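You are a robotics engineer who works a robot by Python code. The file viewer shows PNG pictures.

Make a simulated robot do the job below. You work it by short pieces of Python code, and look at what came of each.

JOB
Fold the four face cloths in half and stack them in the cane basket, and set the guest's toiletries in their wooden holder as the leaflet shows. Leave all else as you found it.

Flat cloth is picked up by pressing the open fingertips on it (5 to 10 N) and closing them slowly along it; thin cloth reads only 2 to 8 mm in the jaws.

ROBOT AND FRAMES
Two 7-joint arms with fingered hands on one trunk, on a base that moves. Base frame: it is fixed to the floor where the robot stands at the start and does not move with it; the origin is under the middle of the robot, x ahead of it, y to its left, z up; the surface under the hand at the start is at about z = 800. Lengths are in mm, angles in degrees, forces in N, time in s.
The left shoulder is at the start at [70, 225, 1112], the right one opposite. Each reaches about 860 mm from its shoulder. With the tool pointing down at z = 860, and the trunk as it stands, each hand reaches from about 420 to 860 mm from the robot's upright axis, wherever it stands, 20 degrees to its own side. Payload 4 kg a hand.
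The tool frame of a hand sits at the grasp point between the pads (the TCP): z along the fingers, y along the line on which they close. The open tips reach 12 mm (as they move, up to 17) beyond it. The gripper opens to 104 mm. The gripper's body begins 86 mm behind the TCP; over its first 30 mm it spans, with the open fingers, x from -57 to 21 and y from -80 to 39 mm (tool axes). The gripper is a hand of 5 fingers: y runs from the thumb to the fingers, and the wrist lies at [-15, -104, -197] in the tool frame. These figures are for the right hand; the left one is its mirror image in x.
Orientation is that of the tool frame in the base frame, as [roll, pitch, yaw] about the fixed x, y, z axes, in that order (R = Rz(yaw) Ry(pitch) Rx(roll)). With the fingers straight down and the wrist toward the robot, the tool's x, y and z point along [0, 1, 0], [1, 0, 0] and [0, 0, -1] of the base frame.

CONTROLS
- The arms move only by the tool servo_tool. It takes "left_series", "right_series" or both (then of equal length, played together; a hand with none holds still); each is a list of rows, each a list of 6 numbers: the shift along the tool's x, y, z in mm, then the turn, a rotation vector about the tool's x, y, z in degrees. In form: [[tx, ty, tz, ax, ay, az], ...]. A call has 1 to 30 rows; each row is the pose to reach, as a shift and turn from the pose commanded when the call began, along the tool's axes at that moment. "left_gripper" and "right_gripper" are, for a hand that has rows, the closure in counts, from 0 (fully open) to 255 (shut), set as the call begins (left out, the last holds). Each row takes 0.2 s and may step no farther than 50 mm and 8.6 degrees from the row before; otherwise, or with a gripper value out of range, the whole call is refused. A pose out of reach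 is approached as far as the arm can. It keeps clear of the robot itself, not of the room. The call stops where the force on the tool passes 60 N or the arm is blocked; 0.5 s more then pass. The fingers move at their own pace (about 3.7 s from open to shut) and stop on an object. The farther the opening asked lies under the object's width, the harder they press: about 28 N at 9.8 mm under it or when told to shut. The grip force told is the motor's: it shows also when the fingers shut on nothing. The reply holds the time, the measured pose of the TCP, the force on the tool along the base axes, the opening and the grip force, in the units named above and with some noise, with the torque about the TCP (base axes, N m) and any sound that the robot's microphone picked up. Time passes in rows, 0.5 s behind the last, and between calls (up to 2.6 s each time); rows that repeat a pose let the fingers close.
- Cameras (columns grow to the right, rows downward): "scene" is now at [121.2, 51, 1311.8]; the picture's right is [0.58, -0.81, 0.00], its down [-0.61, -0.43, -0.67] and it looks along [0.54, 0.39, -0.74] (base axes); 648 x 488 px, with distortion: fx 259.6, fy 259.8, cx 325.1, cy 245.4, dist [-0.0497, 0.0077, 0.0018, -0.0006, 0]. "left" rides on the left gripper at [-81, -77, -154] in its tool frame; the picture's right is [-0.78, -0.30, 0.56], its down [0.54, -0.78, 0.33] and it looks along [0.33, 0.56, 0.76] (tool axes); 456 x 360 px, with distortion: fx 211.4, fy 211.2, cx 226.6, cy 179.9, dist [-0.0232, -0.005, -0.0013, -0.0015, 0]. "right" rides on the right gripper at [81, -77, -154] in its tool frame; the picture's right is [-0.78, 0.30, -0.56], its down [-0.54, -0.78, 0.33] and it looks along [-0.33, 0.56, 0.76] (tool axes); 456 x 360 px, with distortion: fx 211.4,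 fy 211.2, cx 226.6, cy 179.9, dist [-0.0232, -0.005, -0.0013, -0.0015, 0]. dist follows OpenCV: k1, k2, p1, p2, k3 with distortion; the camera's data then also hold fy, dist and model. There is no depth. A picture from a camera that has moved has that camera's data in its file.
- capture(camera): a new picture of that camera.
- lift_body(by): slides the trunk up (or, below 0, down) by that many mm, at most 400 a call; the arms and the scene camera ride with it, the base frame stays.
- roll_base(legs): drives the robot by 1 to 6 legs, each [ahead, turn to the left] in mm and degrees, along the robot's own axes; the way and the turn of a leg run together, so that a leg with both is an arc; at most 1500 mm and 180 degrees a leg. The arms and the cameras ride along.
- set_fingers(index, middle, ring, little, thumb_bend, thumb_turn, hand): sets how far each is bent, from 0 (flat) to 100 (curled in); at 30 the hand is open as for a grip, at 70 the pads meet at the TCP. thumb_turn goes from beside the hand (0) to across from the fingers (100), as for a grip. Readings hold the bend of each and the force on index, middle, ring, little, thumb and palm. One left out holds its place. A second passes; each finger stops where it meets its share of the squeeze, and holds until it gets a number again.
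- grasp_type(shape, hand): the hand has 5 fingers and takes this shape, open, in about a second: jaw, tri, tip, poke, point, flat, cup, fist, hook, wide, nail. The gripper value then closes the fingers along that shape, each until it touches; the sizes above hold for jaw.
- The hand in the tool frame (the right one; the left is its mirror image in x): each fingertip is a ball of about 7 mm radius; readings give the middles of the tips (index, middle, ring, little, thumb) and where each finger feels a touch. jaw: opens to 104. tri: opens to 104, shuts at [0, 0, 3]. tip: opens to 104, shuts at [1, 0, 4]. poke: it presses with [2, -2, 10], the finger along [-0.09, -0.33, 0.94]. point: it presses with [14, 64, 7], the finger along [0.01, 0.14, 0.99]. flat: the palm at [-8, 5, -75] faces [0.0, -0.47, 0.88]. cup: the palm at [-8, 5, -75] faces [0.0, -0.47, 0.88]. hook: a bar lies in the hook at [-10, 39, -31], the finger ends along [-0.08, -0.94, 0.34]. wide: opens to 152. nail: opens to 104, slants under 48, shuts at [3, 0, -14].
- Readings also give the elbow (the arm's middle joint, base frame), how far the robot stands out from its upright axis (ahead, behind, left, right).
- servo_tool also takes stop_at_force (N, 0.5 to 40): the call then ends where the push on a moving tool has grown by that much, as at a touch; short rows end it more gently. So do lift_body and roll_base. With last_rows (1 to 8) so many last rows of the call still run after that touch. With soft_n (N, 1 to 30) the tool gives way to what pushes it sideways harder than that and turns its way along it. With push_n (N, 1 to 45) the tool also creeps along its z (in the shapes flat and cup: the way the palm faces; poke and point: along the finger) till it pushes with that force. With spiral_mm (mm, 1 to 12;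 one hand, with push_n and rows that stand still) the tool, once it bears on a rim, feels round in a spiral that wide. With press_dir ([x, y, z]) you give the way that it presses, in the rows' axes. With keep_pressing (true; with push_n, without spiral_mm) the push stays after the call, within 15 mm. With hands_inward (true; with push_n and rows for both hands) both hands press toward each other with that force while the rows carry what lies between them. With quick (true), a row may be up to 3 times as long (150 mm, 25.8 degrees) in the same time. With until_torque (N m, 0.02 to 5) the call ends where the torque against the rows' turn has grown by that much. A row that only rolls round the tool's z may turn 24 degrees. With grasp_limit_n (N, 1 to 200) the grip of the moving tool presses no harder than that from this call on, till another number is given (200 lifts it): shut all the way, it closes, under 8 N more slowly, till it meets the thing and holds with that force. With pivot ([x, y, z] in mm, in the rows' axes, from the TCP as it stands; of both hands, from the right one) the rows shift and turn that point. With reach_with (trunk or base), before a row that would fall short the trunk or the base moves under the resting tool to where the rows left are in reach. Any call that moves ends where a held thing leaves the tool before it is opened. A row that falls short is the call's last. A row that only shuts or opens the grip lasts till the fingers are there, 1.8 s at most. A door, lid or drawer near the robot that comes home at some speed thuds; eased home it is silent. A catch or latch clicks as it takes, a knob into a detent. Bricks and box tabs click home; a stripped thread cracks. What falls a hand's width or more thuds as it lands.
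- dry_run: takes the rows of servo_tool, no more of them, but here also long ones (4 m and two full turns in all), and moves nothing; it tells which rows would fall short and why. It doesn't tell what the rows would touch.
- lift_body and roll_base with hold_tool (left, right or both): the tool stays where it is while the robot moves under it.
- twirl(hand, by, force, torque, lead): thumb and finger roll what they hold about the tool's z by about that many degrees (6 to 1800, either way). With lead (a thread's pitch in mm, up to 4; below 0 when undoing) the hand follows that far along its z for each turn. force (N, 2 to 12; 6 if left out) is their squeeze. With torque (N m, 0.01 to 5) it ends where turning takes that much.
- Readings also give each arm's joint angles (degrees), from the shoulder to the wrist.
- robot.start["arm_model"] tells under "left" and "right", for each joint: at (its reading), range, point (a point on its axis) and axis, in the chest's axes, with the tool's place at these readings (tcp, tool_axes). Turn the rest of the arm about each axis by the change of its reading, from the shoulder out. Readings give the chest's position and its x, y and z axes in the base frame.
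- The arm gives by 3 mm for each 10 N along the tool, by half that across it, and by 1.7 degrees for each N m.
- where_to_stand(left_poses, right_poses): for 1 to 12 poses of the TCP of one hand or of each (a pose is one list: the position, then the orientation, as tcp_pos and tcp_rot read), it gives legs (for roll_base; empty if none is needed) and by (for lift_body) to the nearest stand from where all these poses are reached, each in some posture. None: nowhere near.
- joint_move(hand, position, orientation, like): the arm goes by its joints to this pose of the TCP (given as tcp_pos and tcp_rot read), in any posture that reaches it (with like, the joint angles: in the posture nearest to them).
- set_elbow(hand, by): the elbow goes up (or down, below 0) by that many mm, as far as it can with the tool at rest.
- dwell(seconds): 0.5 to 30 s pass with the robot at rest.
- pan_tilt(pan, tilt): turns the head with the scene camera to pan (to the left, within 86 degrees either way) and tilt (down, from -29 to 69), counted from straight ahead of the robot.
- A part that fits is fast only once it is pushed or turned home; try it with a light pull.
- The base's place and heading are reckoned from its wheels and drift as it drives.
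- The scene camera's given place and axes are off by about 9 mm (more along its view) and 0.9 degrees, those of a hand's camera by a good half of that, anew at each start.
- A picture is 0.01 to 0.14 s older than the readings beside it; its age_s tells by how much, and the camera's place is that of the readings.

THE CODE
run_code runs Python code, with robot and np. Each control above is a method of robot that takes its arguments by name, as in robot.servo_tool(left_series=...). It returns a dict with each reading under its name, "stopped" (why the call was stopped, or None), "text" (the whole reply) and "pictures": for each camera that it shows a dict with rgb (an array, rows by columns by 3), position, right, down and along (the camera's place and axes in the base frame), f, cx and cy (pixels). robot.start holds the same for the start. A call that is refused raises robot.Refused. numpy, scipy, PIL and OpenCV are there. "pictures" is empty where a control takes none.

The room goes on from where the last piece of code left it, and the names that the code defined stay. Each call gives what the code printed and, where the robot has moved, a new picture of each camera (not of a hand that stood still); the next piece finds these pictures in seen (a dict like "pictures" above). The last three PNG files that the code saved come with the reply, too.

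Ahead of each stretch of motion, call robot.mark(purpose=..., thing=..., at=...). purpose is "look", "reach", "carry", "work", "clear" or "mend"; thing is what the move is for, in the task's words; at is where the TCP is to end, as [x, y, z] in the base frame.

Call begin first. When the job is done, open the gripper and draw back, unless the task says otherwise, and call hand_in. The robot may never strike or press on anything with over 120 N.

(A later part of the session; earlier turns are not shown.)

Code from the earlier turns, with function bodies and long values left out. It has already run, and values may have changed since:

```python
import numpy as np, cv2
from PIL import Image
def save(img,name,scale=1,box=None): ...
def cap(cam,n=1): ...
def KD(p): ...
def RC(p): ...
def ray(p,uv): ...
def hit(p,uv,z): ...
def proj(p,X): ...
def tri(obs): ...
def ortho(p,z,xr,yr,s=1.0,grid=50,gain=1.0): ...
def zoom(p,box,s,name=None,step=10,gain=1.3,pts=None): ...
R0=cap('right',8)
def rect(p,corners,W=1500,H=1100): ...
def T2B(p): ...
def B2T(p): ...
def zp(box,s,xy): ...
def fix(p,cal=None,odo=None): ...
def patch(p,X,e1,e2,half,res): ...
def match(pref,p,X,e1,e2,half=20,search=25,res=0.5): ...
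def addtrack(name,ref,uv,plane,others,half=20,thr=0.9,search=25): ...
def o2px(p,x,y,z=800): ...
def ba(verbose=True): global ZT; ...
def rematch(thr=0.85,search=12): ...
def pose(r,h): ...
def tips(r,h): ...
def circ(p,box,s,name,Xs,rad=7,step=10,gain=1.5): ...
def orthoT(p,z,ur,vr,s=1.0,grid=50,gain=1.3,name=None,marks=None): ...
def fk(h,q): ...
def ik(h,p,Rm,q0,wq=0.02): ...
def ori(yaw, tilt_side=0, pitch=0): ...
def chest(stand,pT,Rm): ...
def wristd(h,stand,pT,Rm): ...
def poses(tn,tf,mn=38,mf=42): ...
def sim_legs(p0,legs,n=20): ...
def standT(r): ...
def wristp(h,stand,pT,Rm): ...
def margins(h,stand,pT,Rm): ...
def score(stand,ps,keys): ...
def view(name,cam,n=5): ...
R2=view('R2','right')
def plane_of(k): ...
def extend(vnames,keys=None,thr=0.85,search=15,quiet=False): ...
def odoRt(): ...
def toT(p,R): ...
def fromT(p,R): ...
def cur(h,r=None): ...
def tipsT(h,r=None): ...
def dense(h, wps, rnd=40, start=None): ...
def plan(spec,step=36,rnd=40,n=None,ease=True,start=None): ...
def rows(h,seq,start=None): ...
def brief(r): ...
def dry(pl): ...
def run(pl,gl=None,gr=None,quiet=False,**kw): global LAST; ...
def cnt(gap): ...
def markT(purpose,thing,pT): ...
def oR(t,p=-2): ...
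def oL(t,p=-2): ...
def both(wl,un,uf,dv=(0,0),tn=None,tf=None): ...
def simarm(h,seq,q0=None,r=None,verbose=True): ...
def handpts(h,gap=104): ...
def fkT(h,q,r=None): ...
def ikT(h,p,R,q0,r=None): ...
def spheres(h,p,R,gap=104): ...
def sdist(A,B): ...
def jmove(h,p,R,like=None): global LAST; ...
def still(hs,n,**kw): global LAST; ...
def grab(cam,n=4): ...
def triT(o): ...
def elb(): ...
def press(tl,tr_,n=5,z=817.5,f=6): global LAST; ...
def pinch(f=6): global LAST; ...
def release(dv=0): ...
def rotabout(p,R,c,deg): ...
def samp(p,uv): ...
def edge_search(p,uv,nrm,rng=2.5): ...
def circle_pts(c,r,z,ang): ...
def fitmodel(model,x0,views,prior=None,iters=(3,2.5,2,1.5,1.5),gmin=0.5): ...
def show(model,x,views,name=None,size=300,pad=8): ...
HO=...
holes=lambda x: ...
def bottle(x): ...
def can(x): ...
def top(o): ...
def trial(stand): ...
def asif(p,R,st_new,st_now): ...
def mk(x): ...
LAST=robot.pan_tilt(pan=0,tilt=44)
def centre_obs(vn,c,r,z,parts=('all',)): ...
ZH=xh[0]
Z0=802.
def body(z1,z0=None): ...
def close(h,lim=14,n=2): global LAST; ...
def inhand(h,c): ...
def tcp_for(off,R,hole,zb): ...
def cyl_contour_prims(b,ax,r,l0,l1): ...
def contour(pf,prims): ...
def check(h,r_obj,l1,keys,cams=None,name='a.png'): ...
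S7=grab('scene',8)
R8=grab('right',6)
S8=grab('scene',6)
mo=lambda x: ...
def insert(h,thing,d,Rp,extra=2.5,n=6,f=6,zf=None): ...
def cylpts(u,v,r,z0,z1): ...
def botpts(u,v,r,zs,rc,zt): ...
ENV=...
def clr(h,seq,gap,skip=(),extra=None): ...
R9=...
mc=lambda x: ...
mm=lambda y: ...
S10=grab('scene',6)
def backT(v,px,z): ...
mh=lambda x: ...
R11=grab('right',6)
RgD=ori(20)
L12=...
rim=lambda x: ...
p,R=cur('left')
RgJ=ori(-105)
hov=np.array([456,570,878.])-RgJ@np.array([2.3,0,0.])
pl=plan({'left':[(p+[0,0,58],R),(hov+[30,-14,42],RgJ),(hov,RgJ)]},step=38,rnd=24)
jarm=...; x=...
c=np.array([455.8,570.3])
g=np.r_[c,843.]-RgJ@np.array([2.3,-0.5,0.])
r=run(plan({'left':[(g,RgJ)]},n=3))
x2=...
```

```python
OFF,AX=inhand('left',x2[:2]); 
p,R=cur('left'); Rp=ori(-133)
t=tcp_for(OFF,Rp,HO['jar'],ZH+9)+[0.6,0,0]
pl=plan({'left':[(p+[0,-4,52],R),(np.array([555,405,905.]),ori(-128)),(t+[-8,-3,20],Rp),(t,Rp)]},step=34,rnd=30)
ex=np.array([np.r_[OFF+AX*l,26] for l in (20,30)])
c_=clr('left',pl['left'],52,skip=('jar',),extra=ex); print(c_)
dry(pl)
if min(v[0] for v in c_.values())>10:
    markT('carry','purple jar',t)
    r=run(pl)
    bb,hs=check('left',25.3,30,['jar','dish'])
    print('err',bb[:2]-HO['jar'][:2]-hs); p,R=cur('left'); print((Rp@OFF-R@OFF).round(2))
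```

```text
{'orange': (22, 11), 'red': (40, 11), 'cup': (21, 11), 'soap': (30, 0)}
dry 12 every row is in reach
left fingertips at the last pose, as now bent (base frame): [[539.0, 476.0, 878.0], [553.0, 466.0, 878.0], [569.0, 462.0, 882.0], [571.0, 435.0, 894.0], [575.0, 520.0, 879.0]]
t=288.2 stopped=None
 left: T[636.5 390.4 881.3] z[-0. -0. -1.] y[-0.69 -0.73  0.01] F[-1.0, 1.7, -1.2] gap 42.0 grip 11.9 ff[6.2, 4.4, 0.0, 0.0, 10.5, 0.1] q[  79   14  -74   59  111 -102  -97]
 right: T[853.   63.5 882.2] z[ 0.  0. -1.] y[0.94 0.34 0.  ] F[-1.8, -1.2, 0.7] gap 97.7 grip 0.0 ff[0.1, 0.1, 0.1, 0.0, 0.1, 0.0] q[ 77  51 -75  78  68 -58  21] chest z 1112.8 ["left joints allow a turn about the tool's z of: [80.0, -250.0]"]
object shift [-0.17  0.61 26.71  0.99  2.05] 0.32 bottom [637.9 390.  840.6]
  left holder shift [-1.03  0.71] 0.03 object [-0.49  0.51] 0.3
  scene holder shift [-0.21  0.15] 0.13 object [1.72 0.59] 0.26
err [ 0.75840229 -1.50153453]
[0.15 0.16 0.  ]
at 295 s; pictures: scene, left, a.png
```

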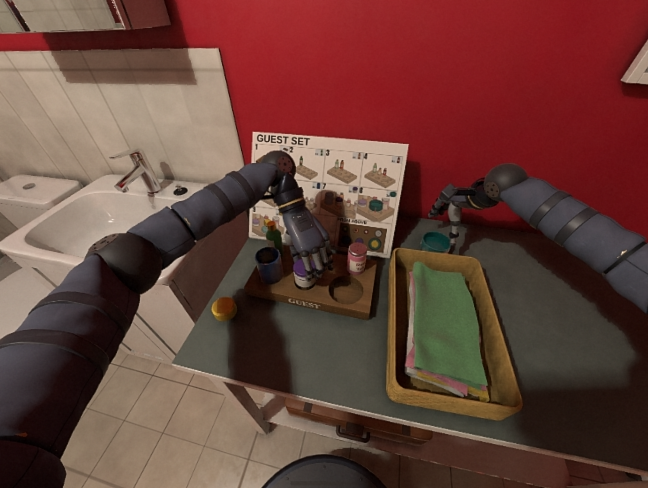

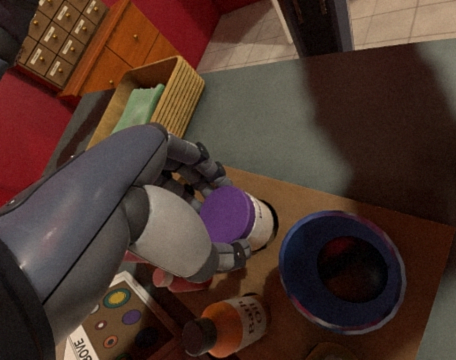

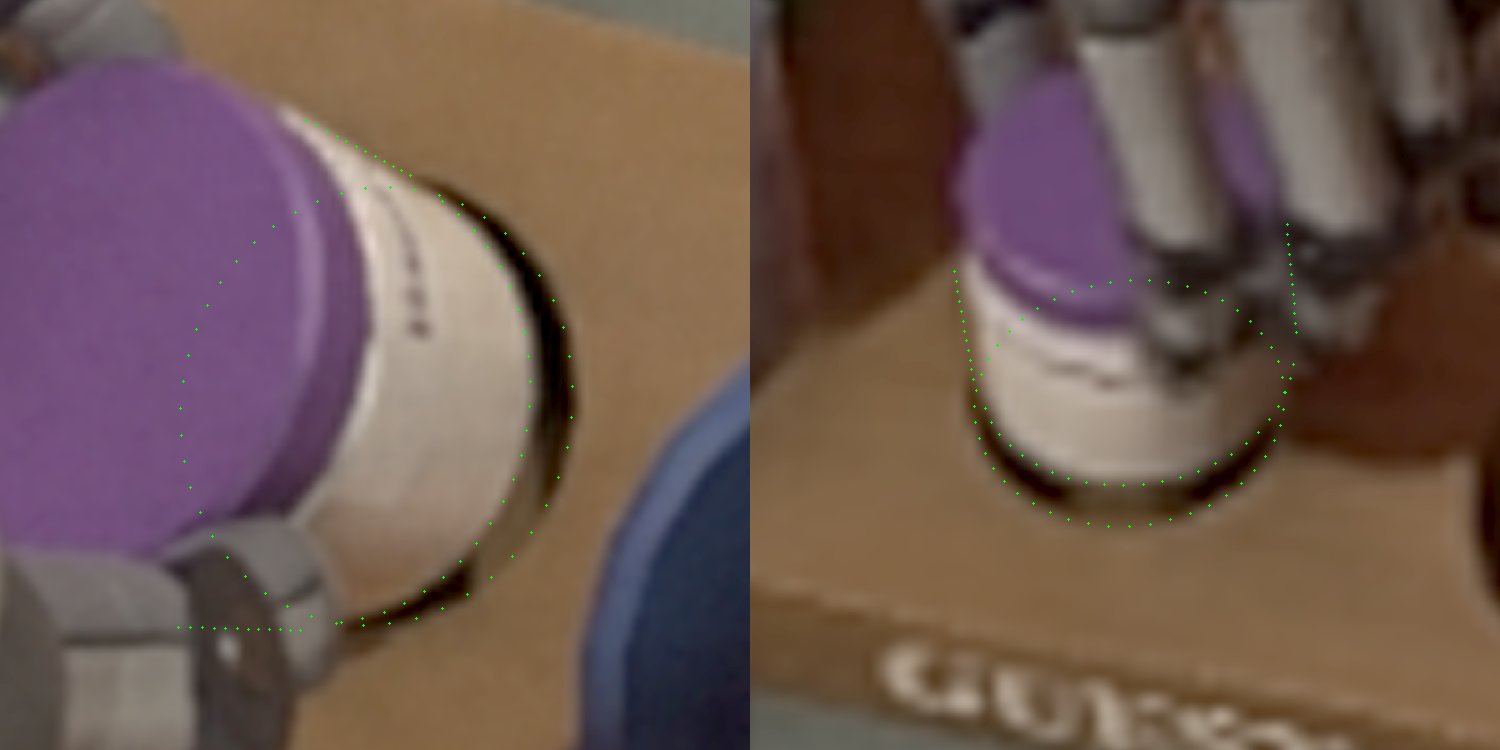

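```python
L15=grab('left',8); S15=grab('scene',8)
p,R=cur('left'); b0=p+R@OFF; dz=b0[2]-Z0; print(b0)
jm=lambda y:[('c',y[0],y[1],24.62,847.85+dz,'far'),('c',y[0],y[1],24.62,847.85-10.5+dz,'near'),('c',y[2],y[3],25.6,Z0+.7+dz,'near')]
for vs in ([L15],[S15],[L15,S15]):
    y,e=fitmodel(jm,np.r_[b0[:2],b0[:2]],vs,prior=[4,4,4,4]); print([v['cam'] for v in vs],y.round(2),round(e,2))
mh=lambda x:[('c',HO['jar'][0]+x[0],HO['jar'][1]+x[1],HO['jar'][2]+.3,ZH,'near')]
for vs in ([L15],[S15]): print(fitmodel(mh,[0,0],vs,prior=[4,4],iters=(2,1.5,1.5)))
show(lambda _:jm(y)+mh([0,0]),None,[L15,S15],'a.png',size=750,pad=10);
```

```text
[638.07547423 389.41833525 840.59962843]
['left'] [637.82 390.35 638.14 391.22] 0.13
['scene'] [639.81 391.03 638.73 390.5 ] 0.21
['left', 'scene'] [638.03 390.4  638.22 391.17] 0.2
(array([-0.79138403,  0.5201113 ]), np.float64(0.11695295550075357))
(array([0.05441274, 0.4816072 ]), np.float64(0.10542317978184407))
at 304 s; pictures: a.png
```

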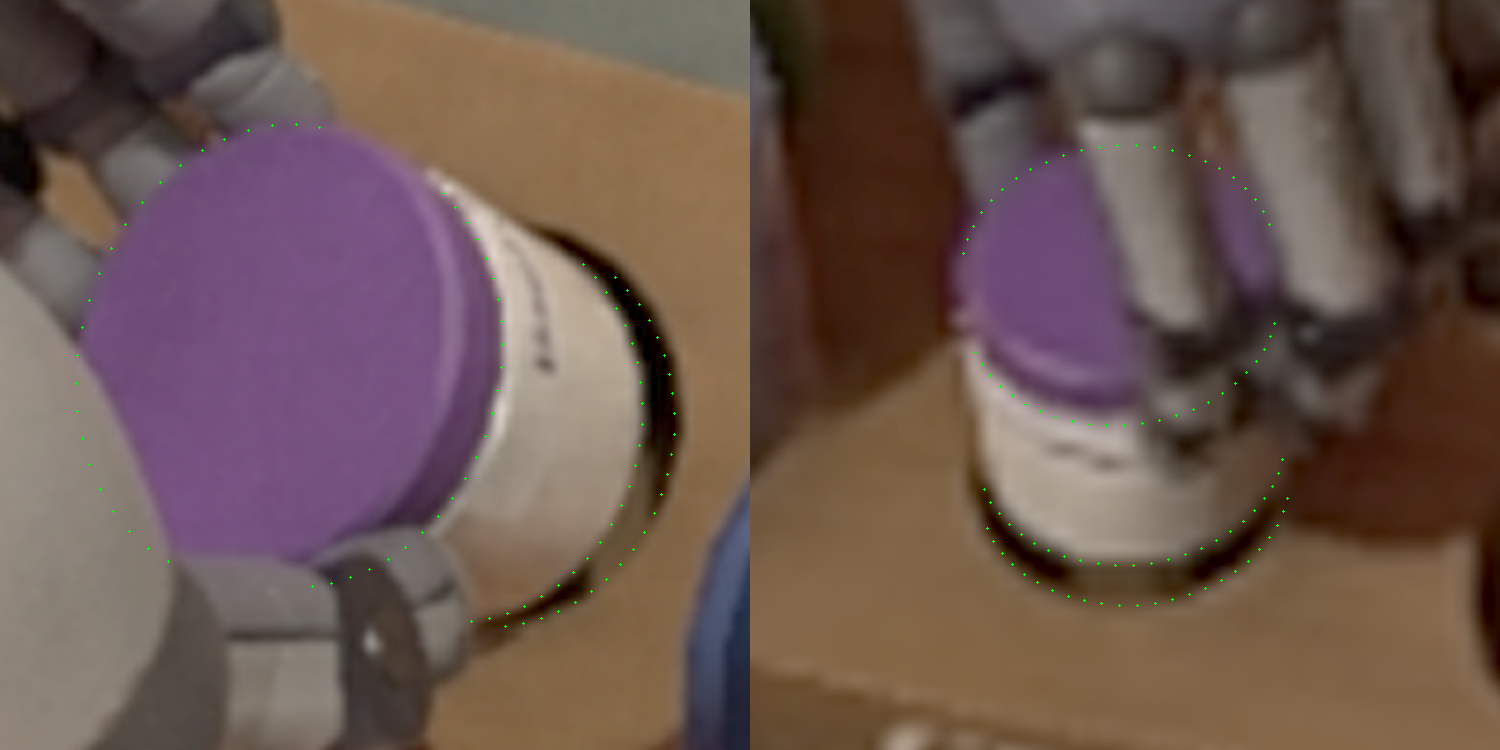

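```python
b=insert('left','purple jar',(-0.9,0.7),Rp)
```

```text
t=306.5 stopped=None
 left: T[635.3 391.  852.7] z[ 0.  0. -1.] y[-0.68 -0.73 -0.  ] F[1.0, 1.0, 4.4] gap 40.3 grip 12.4 ff[6.8, 4.8, 0.0, 0.1, 11.4, 0.0] q[ 77  15 -76  59 110 -99 -98]
 right: T[852.2  63.3 883. ] z[ 0.  0. -1.] y[0.94 0.34 0.  ] F[-1.6, -1.3, 0.4] gap 97.7 grip 0.0 ff[0.1, 0.1, 0.0, 0.0, 0.1, 0.0] q[ 77  51 -75  78  68 -58  21] chest z 1112.8 ["left joints allow a turn about the tool's z of: [80.0, -250.0]"]
bottom [637.2 390.2 812. ]
at 307 s; pictures: scene, left
```

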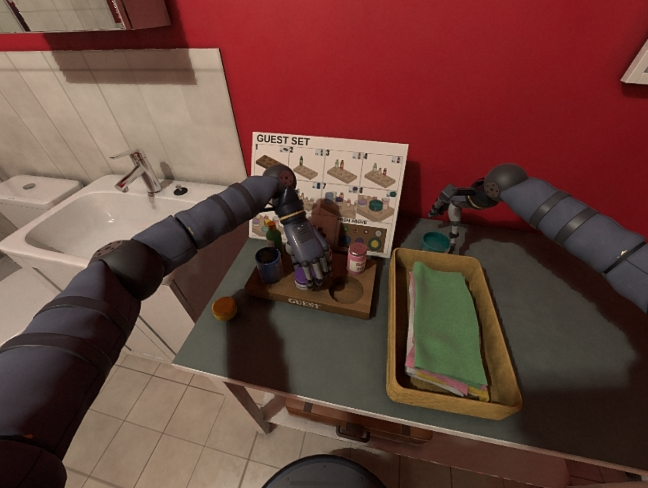

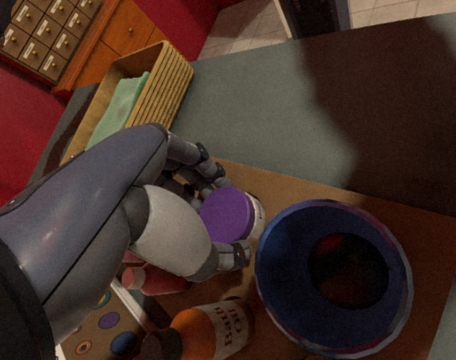

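```python
R16=grab('right',8); S16=grab('scene',8)
dm=lambda x:[('c',x[0],x[1],x[2],x[3],'far'),('c',x[0],x[1],x[2]-x[4],x[3],'near'),('c',x[0],x[1],x[5],Z0+.7,'near')]
xd,e=fitmodel(dm,[853.6,61.2,39.5,832,3,39],[R16,S16],prior=[5,5,1.5,3,1,1.5]); print(xd,e)
for v in (R16,S16): print(v['cam'],fitmodel(dm,xd,[v],prior=[5,5,.1,.2,.2,.1]))
show(dm,xd,[R16,S16,R9],'a.png',size=520,pad=8)
sm=lambda x:[('c',x[0],x[1],x[2],x[3],'far'),('c',x[0],x[1],x[4],Z0+1,'near')]
Lc=grab('left',4)
xs,e=fitmodel(sm,[534.4,556.8,25.5,826,24.5],[S10,R11,R8,L12],prior=[5,5,1.5,3,1.5]); print(xs,e)
show(sm,xs,[S10,R11,R8,L12],'b.png',size=400,pad=6);
```

```text
[854.91158789  61.18868567  40.49614473 828.19992647   2.92972251  42.27012774] 0.3086493352246993
right (array([855.0512613 ,  61.25849514,  40.54544664, 828.27363446,   2.8753517 ,  42.28057585]), np.float64(0.22437172974768355))
scene (array([853.44746212,  60.34329695,  40.51290138, 828.19237592,   2.8863195 ,  42.26634805]), np.float64(0.26122348650746746))
[534.4137054  557.0344752   24.13768093 830.26911622  24.44661644] 0.16596756932814388
at 319 s; pictures: a.png, b.png
```

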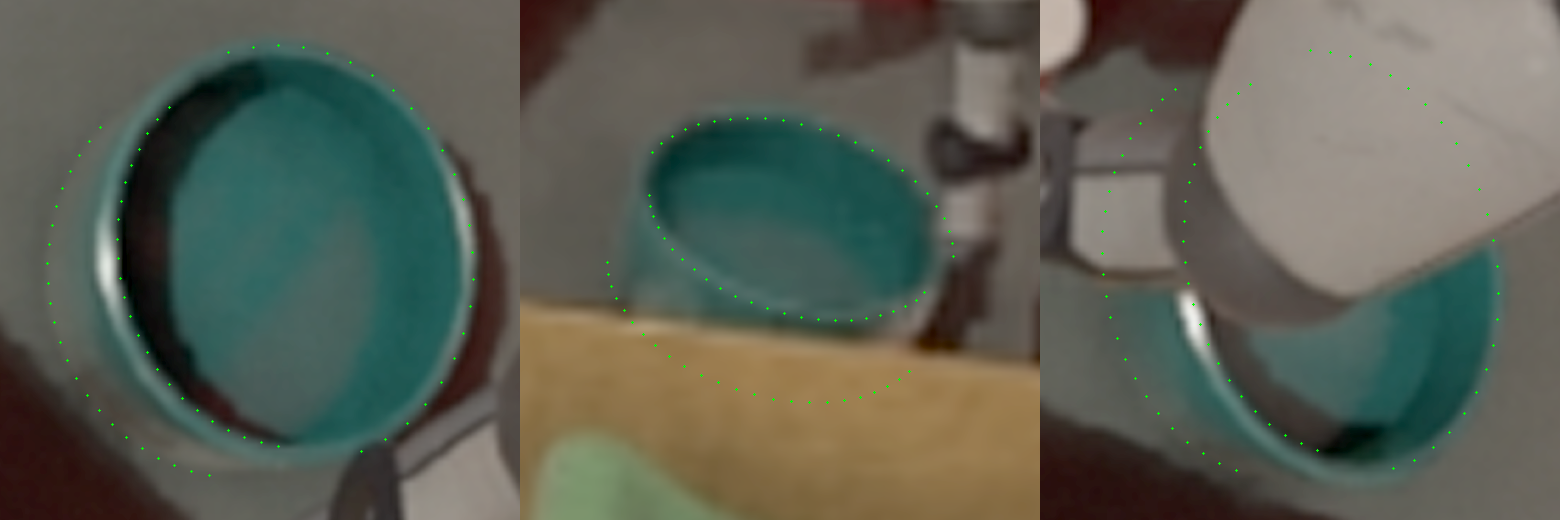

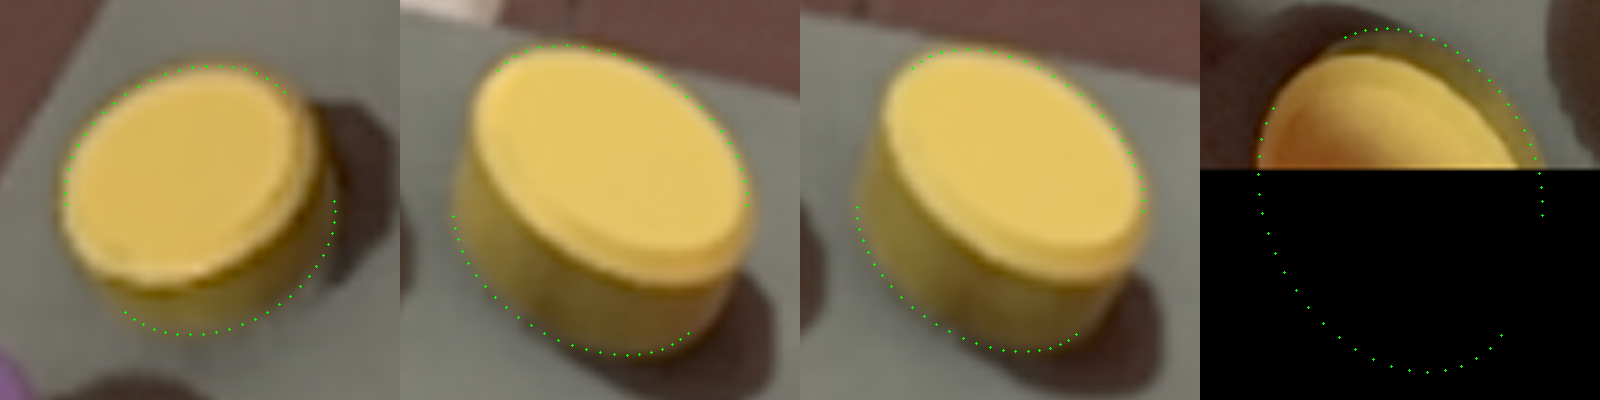

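```python
for x0 in ([854,61,37,832],[853,61,36.5,835],[855,61,37,829]):
    xr,e=fitmodel(rim,x0,[R16,S16,S8,R9],prior=[5,5,2,5],iters=(2.5,2,1.5,1.5,1.2)); print(xr.round(2),round(e,2))
xr,e=fitmodel(rim,[854,61,37,832],[R16,S8,S7],prior=[5,5,2,5],iters=(2.5,2,1.5,1.5,1.2)); print(xr.round(2),round(e,2))
mm=lambda _:rim(xr)+[('c',xr[0],xr[1],40,Z0+.5,'near')]+[('c',xr[0],xr[1],37,Z0+4,'far')]
show(mm,None,[R16,S8,R9],'a.png',size=520,pad=8);
Image.fromarray(show(lambda _:[('c',xr[0],xr[1],55,815,'all')],None,[R16,S8,R0,R2][:2],None,size=700,pad=2)).save('b.png')
```

```text
[852.74  62.75  36.84 832.63] 0.14
[852.72  62.76  36.83 832.67] 0.14
[852.75  62.74  36.85 832.61] 0.15
[853.39  62.44  36.97 831.52] 0.1
at 319 s; pictures: a.png, b.png
```

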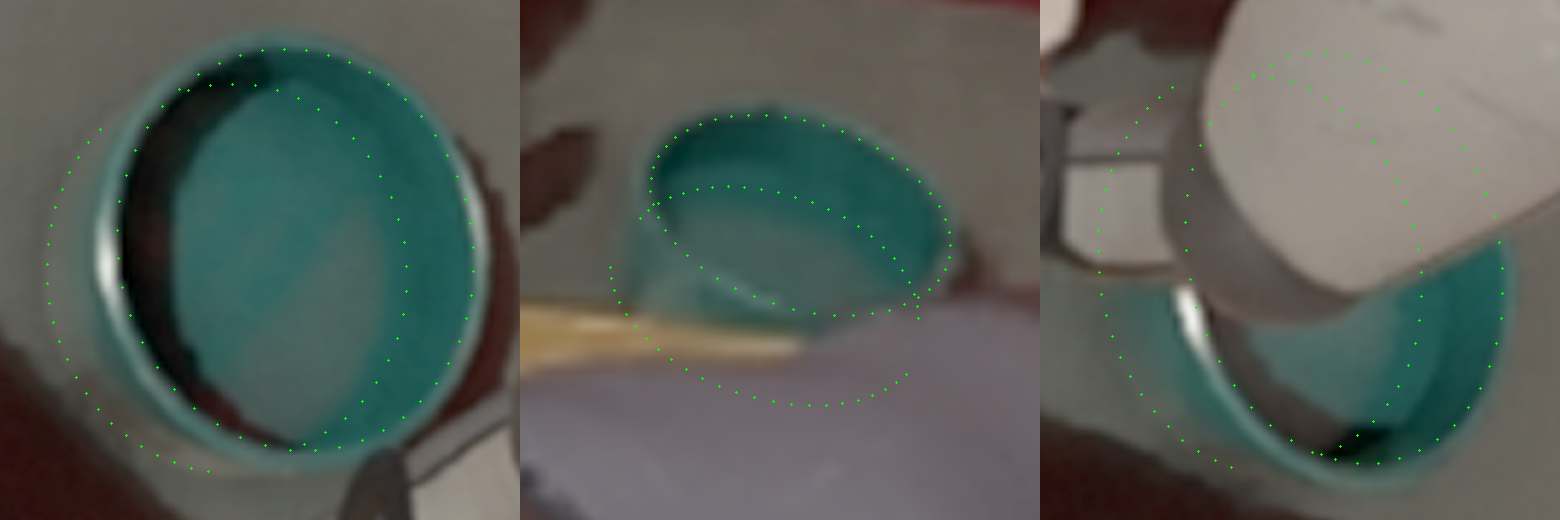

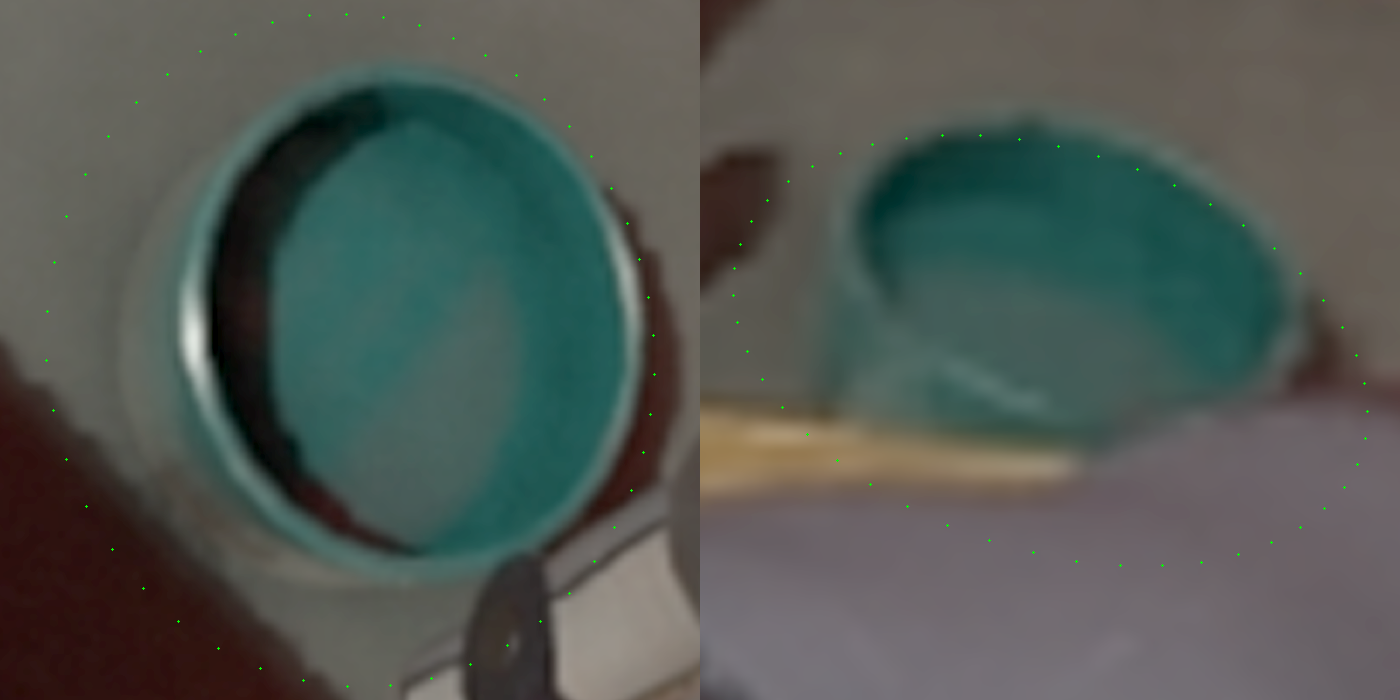

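```python
ENV['jar']=cylpts(*HO['jar'][:2],25.3,Z0,858); ENV['soap']=cylpts(534.4,557,25.5,Z0,829); cD=np.array([853.1,62.6]); ENV['dish']=cylpts(*cD,40,Z0,832)
for yw in (80,90,100,108,116,125,135):
    Rp_=ori(yw); t=np.r_[HO['dish'][:2],843]-Rp_@np.array([-2.3,0,0])
    print(yw,clr('right',[(t+[0,0,dz],Rp_) for dz in (0,20,40)],88), robot.dry_run(right_series=rows('right',[(np.array([800,70,930.]),ori(40)),(t+[0,0,60],Rp_),(t,Rp_)]))['text'].split('\n')[0])
print(LAST['right_fingertips'])
```

```text
80 {'basket': (40, 0), 'red': (8, 0), 'talc': (13, 0), 'jar': (12, 0)} every row is in reach
90 {'basket': (39, 0), 'red': (11, 0), 'talc': (15, 0), 'jar': (14, 0)} every row is in reach
100 {'basket': (39, 0), 'red': (18, 0), 'talc': (19, 0), 'jar': (11, 0)} every row is in reach
108 {'basket': (40, 0), 'red': (26, 0), 'talc': (22, 0), 'jar': (8, 0)} every row is in reach
116 {'basket': (43, 0), 'red': (34, 0), 'talc': (23, 0), 'jar': (2, 0)} every row is in reach
125 {'red': (44, 0), 'talc': (15, 0), 'jar': (-1, 0)} every row is in reach
135 {'talc': (6, 0), 'jar': (0, 0)} every row is in reach
[[6.2, 57.1, 2.1], [-11.4, 58.7, 5.0], [-27.9, 59.7, 0.6], [-43.8, 56.0, -18.2], [-0.6, -59.5, 1.9]]
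at 324 s; pictures: scene
```

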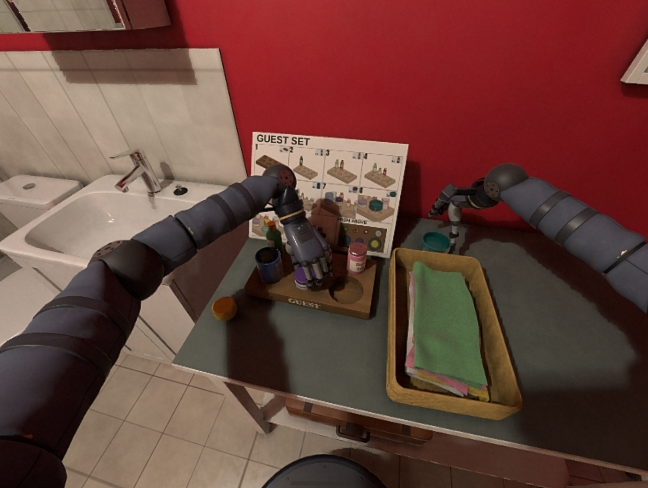

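```python
p,R=cur('left'); RgS=ori(-95)
hovS=np.array([534.4,557,868.])-RgS@np.array([2.3,0,0.])
pl=plan({'left':[(p+[-3,-2,62],R),(np.array([560,440,930.]),ori(-115)),(hovS+[0,-12,35],RgS),(hovS,RgS)]},step=38,rnd=26)
dry(pl); c_=clr('left',pl['left'],68); print(c_)
markT('clear','purple jar',p+[0,0,62])
r=run({'left':[(p,R)]*2},gl=cnt(63))
if not r['stopped'] and r['left_finger_gap']>56 and c_['cup'][0]>6:
    markT('reach','soap',hovS)
    r=run(pl,gl=cnt(70))
    L17=grab('left',6); S17=grab('scene',6); R17=grab('right',6)
    print(fitmodel(rim,xr,[R17],prior=[5,5,.1,.1],iters=(2.5,2,1.5)),fitmodel(rim,xr,[R16],prior=[5,5,.1,.1],iters=(2.5,2,1.5)))
```

```text
dry 10 every row is in reach
left fingertips at the last pose, as now bent (base frame): [[423.0, 614.0, 862.0], [440.0, 615.0, 862.0], [456.0, 622.0, 866.0], [473.0, 602.0, 878.0], [424.0, 672.0, 863.0]]
{'orange': (17, 0), 'cup': (12, 2), 'jar': (6, 0), 'soap': (29, 9)}
t=329.0 stopped=None
 left: T[635.7 390.9 853. ] z[ 0.  0. -1.] y[-0.68 -0.73 -0.  ] F[0.5, 0.6, -0.9] gap 64.1 grip 0.0 ff[0.0, 0.0, 0.0, 0.1, 0.0, 0.0] q[ 77  14 -76  59 110 -99 -98]
 right: T[852.9  63.4 882.3] z[ 0.  0. -1.] y[0.94 0.34 0.  ] F[-1.5, -1.3, 1.1] gap 97.7 grip 0.1 ff[0.1, 0.0, 0.0, 0.1, 0.1, 0.0] q[ 77  51 -75  78  68 -58  21] chest z 1112.6 ["left joints allow a turn about the tool's z of: [80.0, -250.0]"]
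t=331.9 stopped=None
 left: T[531.7 557.6 864.6] z[ 0.  0. -1.] y[-0.09 -1.   -0.  ] F[-0.1, 0.4, 1.5] gap 71.3 grip 0.1 ff[0.0, 0.1, 0.0, 0.0, 0.1, 0.0] q[ 68  58 -69  97 114 -81 -72]
 right: T[852.8  63.4 882.4] z[ 0.  0. -1.] y[0.94 0.34 0.  ] F[-1.1, -1.1, 1.1] gap 97.7 grip 0.1 ff[0.1, 0.0, 0.0, 0.1, 0.1, 0.0] q[ 77  51 -75  78  68 -58  21] chest z 1111.8 ["left joints allow a turn about the tool's z of: [120.0, -210.0]"]
(array([853.23202149,  62.37614725,  36.97643858, 831.52474589]), np.float64(0.09014976196875216)) (array([853.37825613,  62.40229596,  36.96513713, 831.52274148]), np.float64(0.11814404997157016))
at 341 s; pictures: scene, left
```

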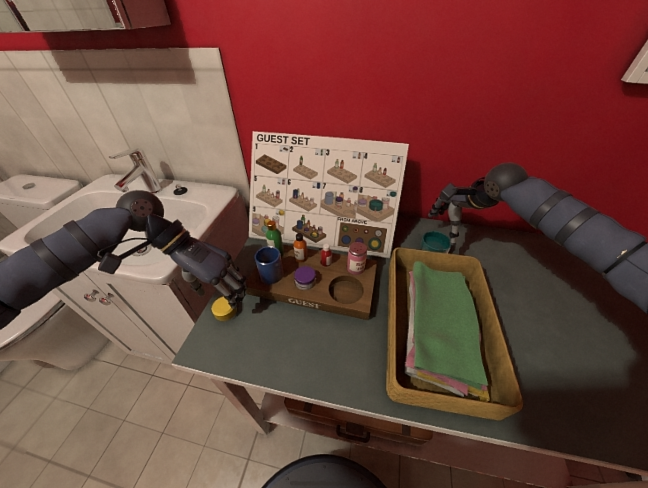

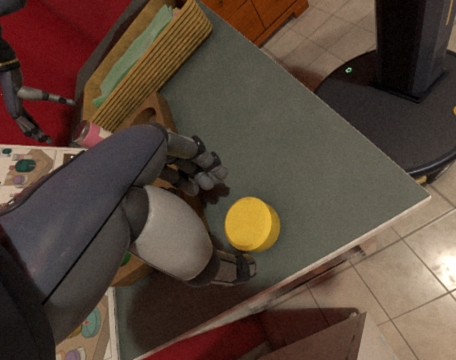

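```python
cD=np.array([853.2,62.5])
g=np.r_[cD,828.3]-RgD@np.array([-2.3,-0.5,0.])
markT('reach','soap dish',g)
r=run(plan({'right':[(g,RgD)]},n=4))
print(tipsT('right'))
R18=grab('right',6)
xr2,e=fitmodel(rim,xr,[R18,R17,S8],prior=[5,5,1,3],iters=(2.5,2,1.5)); print(xr2,e)
show(rim,xr2,[R18],'a.png',size=700,pad=25);
```

```text
t=343.5 stopped=None
 left: T[531.9 557.4 865. ] z[ 0.  0. -1.] y[-0.09 -1.   -0.  ] F[-0.1, 0.4, 1.5] gap 71.3 grip 0.0 ff[0.1, 0.1, 0.0, 0.0, 0.0, 0.0] q[ 68  58 -69  97 114 -81 -72]
 right: T[853.1  65.1 828.1] z[-0.  0. -1.] y[0.94 0.34 0.  ] F[-0.8, -0.4, 1.0] gap 97.7 grip 0.1 ff[0.0, 0.1, 0.1, 0.0, 0.1, 0.1] q[ 72  49 -76  76  66 -52  22] chest z 1111.8 ["right joints allow a turn about the tool's z of: [120.0, -60.0]"]
[[904.71980407  90.34978724 826.02165483]
 [912.21601369  74.35707496 823.06023704]
 [918.78207936  59.17022079 827.40261448]
 [920.74198195  42.8991776  846.14699859]
 [797.41012908  44.23642057 826.19791718]]
[852.55064698  62.74561825  36.71551461 833.078554  ] 0.1432030628095456
at 347 s; pictures: scene, right, a.png
```

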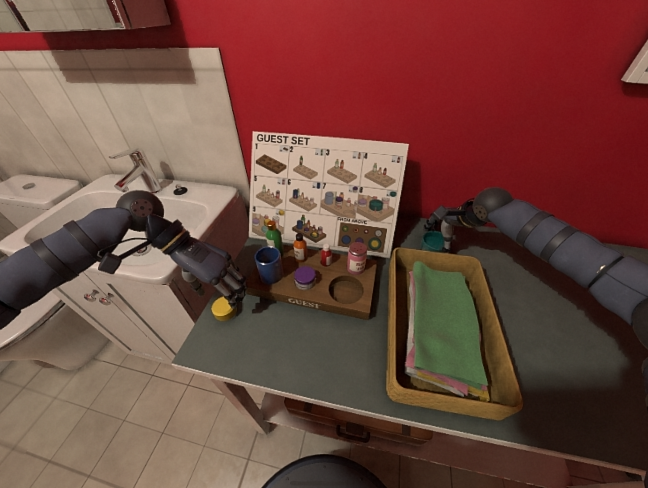

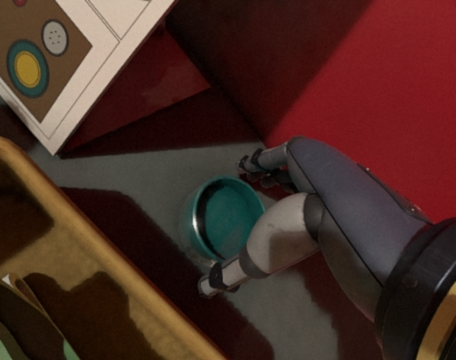

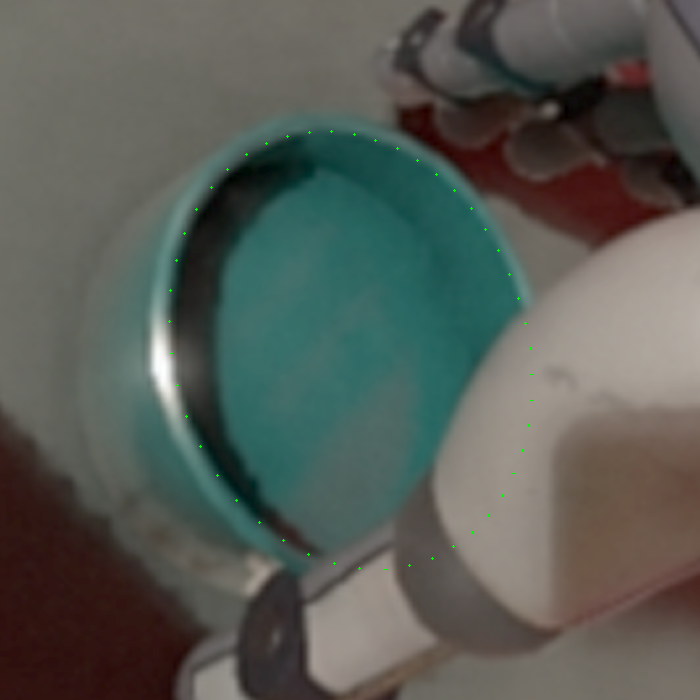

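```python
close('right',10)
print(LAST['right_touch'])
R19=grab('right',6)
xr3,e=fitmodel(rim,xr2,[R19],prior=[5,5,.1,.1],iters=(3,2.5,2,1.5)); print(xr3,e)
OFF,AX=inhand('right',xr3[:2]); print(OFF,AX)
show(rim,xr3,[R19],'a.png',size=700,pad=25);
```

```text
t=351.3 stopped=None
 left: T[531.9 557.4 865.1] z[ 0.  0. -1.] y[-0.09 -1.   -0.  ] F[0.0, 0.4, 1.5] gap 71.3 grip 0.1 ff[0.0, 0.0, 0.1, 0.0, 0.1, 0.0] q[ 68  58 -69  97 114 -81 -72]
 right: T[853.2  64.7 828. ] z[ 0.  0. -1.] y[0.94 0.34 0.  ] F[-1.1, -1.1, 0.7] gap 80.9 grip 10.2 ff[0.0, 4.9, 0.0, 0.0, 5.5, 0.0] q[ 72  49 -76  76  66 -52  22] chest z 1111.8 ["right joints allow a turn about the tool's z of: [120.0, -60.0]"]
[[5.9, 45.4, 6.3], [-11.1, 42.9, 3.7], [-28.5, 41.8, 1.9], [-41.9, 41.0, -12.0], [0.3, -44.1, 4.5]]
[None, [-8.8, 36.9, 3.1], None, None, [0.8, -38.7, 4.0]]
[855.08024828  64.43481544  36.87666789 833.09019763] 0.09020705295616324
[-0.98373699  1.6194844  26.00118879] [ 0.00174533  0.00174533 -0.99999695]
at 351 s; pictures: scene, right, a.png
```

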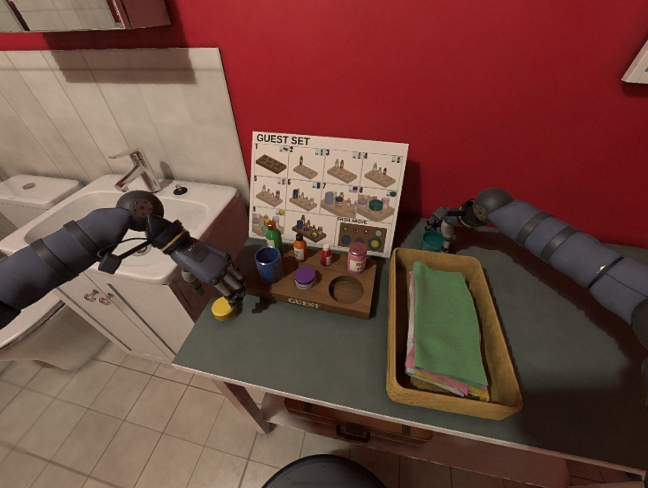

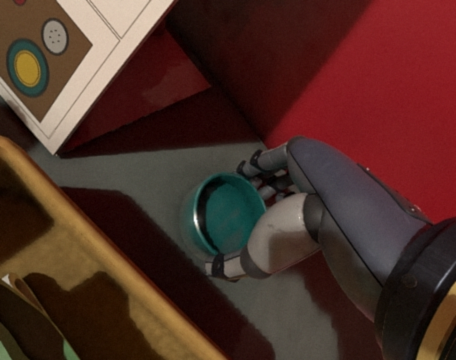

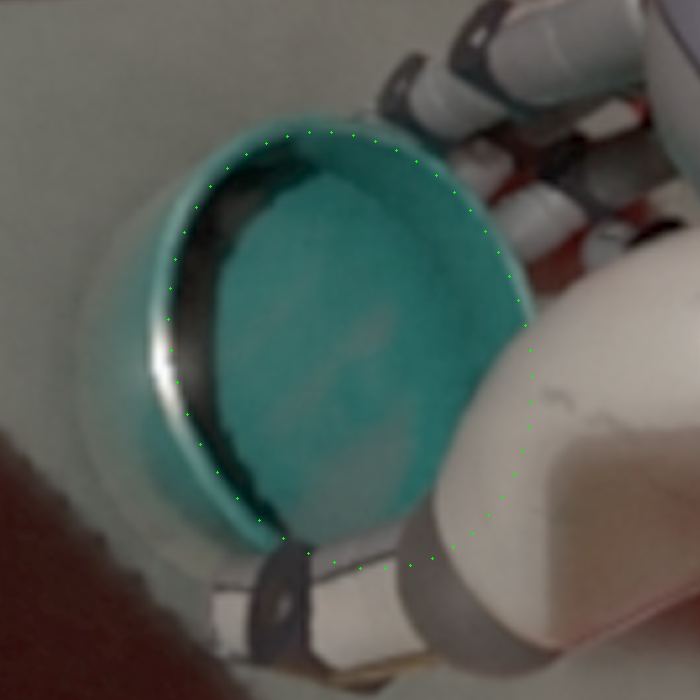

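```python
close('right',14,n=1)
print(LAST['right_touch'])
R19=grab('right',6)
xr3,e=fitmodel(rim,xr3,[R19],prior=[5,5,.1,.1],iters=(3,2.5,2,1.5)); print(xr3,e)
OFF,AX=inhand('right',xr3[:2]); print(OFF,AX)
```

```text
t=351.9 stopped=None
 left: T[532.  557.4 865. ] z[ 0.  0. -1.] y[-0.09 -1.   -0.  ] F[0.0, 0.4, 1.5] gap 71.3 grip 0.0 ff[0.0, 0.0, 0.0, 0.0, 0.1, 0.0] q[ 68  58 -69  97 114 -81 -72]
 right: T[853.2  64.7 828.1] z[ 0.  0. -1.] y[0.94 0.34 0.  ] F[-1.2, -1.0, 0.7] gap 78.9 grip 13.6 ff[2.2, 6.8, 0.0, 0.1, 9.6, 0.1] q[ 72  49 -76  76  66 -52  22] chest z 1111.8 ["right joints allow a turn about the tool's z of: [120.0, -60.0]"]
[[5.7, 43.9, 6.1], [-11.1, 42.9, 3.7], [-28.0, 40.9, 1.4], [-42.0, 38.6, -11.2], [0.3, -44.1, 4.5]]
[[6.0, 38.8, 3.3], [-9.1, 37.6, 4.0], None, None, [0.2, -38.2, 4.0]]
[855.46258632  64.32584932  36.84516458 833.08318627] 0.08262067750155588
[-1.13000009  1.99166164 26.10158339] [ 0.00174533  0.00174533 -0.99999695]
at 352 s; pictures: scene
```

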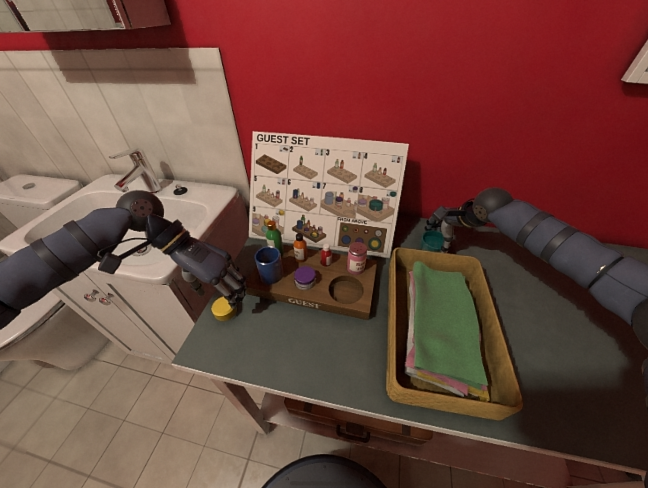

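```python
OFF=np.array([-0.5,1.0,26.1])
p,R=cur('right'); Rp=ori(92)
t=tcp_for(OFF,Rp,HO['dish'],ZH+8)
pl=plan({'right':[(p+[0,0,102],ori(24)),(np.array([650,170,925.]),ori(80)),(t+[-10,-4,34],Rp),(t,Rp)]},step=34,rnd=32)
an=np.linspace(0,2*np.pi,16,endpoint=False)
ex=np.array([[OFF[0]+34*np.cos(a),OFF[1]+34*np.sin(a),z,6.5] for a in an for z in (0,20)])
c_=clr('right',pl['right'],80,skip=('dish',),extra=ex); print(c_)
print([clr('right',[q],80,skip=('dish',),extra=ex).get('basket') for q in pl['right']])
dry(pl)
if min(v[0] for v in c_.values())>=9:
    markT('carry','soap dish',t)
    r=run(pl); print(r['right_touch'],r['right_fingertips'])
    R20=grab('right',8); S20=grab('scene',8)
    p,R=cur('right'); b0=p+R@OFF; print(b0)
    for vs in ([R20],[S20],[R20,S20]):
        y,e=fitmodel(rim,[b0[0],b0[1],36.85,b0[2]+30.5],vs,prior=[4,4,.1,.1 if len(vs)==1 else 2],iters=(3,2.5,2,1.5)); print(y.round(2),round(e,2))
    mh=lambda x:[('c',HO['dish'][0]+x[0],HO['dish'][1]+x[1],HO['dish'][2]+.3,ZH,'near')]
    for vs in ([R20],[S20]): print(fitmodel(mh,[0,0],vs,prior=[4,4],iters=(2,1.5,1.5)))
    show(lambda _:rim(y)+mh([0,0])+[('c',y[0],y[1],39.5,b0[2]+.5,'near')],None,[R20,S20],'a.png',size=750,pad=10);
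```

```text
{'basket': (14, 13), 'red': (12, 17), 'talc': (8, 13), 'jar': (18, 17)}
[(29, 0), (36, 0), None, None, (38, 0), (29, 0), (29, 0), (28, 0), (28, 0), (28, 0), (26, 0), (25, 0), (20, 0), (14, 0), (28, 0), (43, 0), None, (44, 0)]
dry 18 every row is in reach
right fingertips at the last pose, as now bent (base frame): [[558.0, 437.0, 859.0], [575.0, 439.0, 861.0], [592.0, 441.0, 864.0], [606.0, 442.0, 876.0], [582.0, 352.0, 862.0]]
at 352 s; pictures: scene
```

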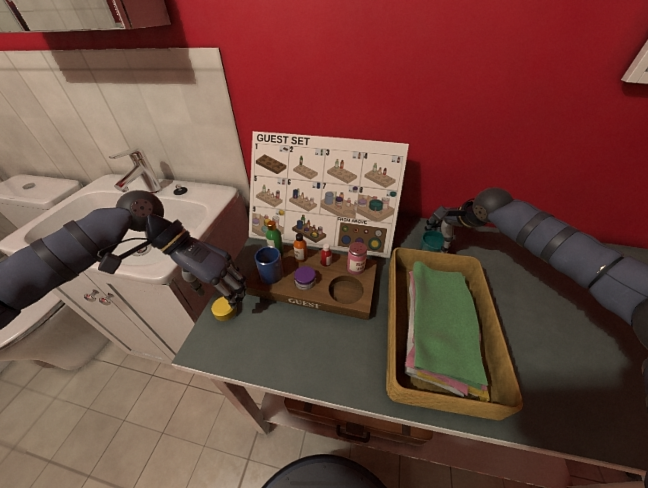

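```python
pl=plan({'right':[(p+[0,0,104],ori(24)),(np.array([630,175,934.]),ori(80)),(t+[-12,-3,44],Rp),(t,Rp)]},step=34,rnd=32)
c_=clr('right',pl['right'],80,skip=('dish',),extra=ex); print(c_)
dry(pl)
if min(v[0] for v in c_.values())>=9:
    markT('carry','soap dish',t)
    r=run(pl); print(r['right_touch'],r['right_fingertips'])
    R20=grab('right',8); S20=grab('scene',8)
    p,R=cur('right'); b0=p+R@OFF; print(b0)
    for vs in ([R20],[S20],[R20,S20]):
        y,e=fitmodel(rim,[b0[0],b0[1],36.85,b0[2]+30.5],vs,prior=[4,4,.1,.1 if len(vs)==1 else 2],iters=(3,2.5,2,1.5)); print(y.round(2),round(e,2))
    mh=lambda x:[('c',HO['dish'][0]+x[0],HO['dish'][1]+x[1],HO['dish'][2]+.3,ZH,'near')]
    for vs in ([R20],[S20]): print(fitmodel(mh,[0,0],vs,prior=[4,4],iters=(2,1.5,1.5)))
    show(lambda _:rim(y)+mh([0,0])+[('c',y[0],y[1],39.5,b0[2]+.5,'near')],None,[R20,S20],'a.png',size=750,pad=10);
```

```text
{'basket': (25, 13), 'red': (12, 17), 'talc': (11, 17), 'jar': (18, 17)}
dry 18 every row is in reach
right fingertips at the last pose, as now bent (base frame): [[558.0, 437.0, 859.0], [575.0, 439.0, 861.0], [592.0, 441.0, 864.0], [606.0, 442.0, 876.0], [582.0, 352.0, 862.0]]
t=356.1 stopped=None
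 left: T[532.  557.6 864.9] z[ 0.  0. -1.] y[-0.09 -1.   -0.  ] F[-0.5, 0.4, 0.3] gap 71.3 grip 0.1 ff[0.0, 0.0, 0.0, 0.1, 0.0, 0.0] q[ 68  58 -69  97 114 -81 -72]
 right: T[633.5 289.9 865.4] z[-0. -0. -1.] y[-0.04  1.   -0.  ] F[-2.1, -1.1, -1.8] gap 78.9 grip 13.9 ff[2.2, 7.3, 0.0, 0.1, 9.4, 0.0] q[ 72  38 -74  99  91 -62 -25] chest z 1112.7 ["right joints allow a turn about the tool's z of: [180.0, -150.0]"]
[[6.4, 39.5, 2.8], [-8.9, 39.0, 3.7], None, None, [-0.3, -36.9, 4.2]] [[6.3, 43.6, 4.7], [-11.1, 42.9, 3.7], [-28.0, 40.9, 1.4], [-41.5, 41.0, -12.3], [0.3, -44.1, 4.5]]
[633.93815625 290.86098863 839.29746152]
[635.31 291.41  36.87 869.8 ] 0.21
[635.32 287.14  38.79 869.8 ] 0.35
[634.13 287.85  37.82 872.81] 0.34
(array([0.96386451, 1.84460888]), np.float64(0.29563793158332263))
(array([0.01986586, 0.50505123]), np.float64(0.08258853082959625))
at 356 s; pictures: scene, right, a.png
```

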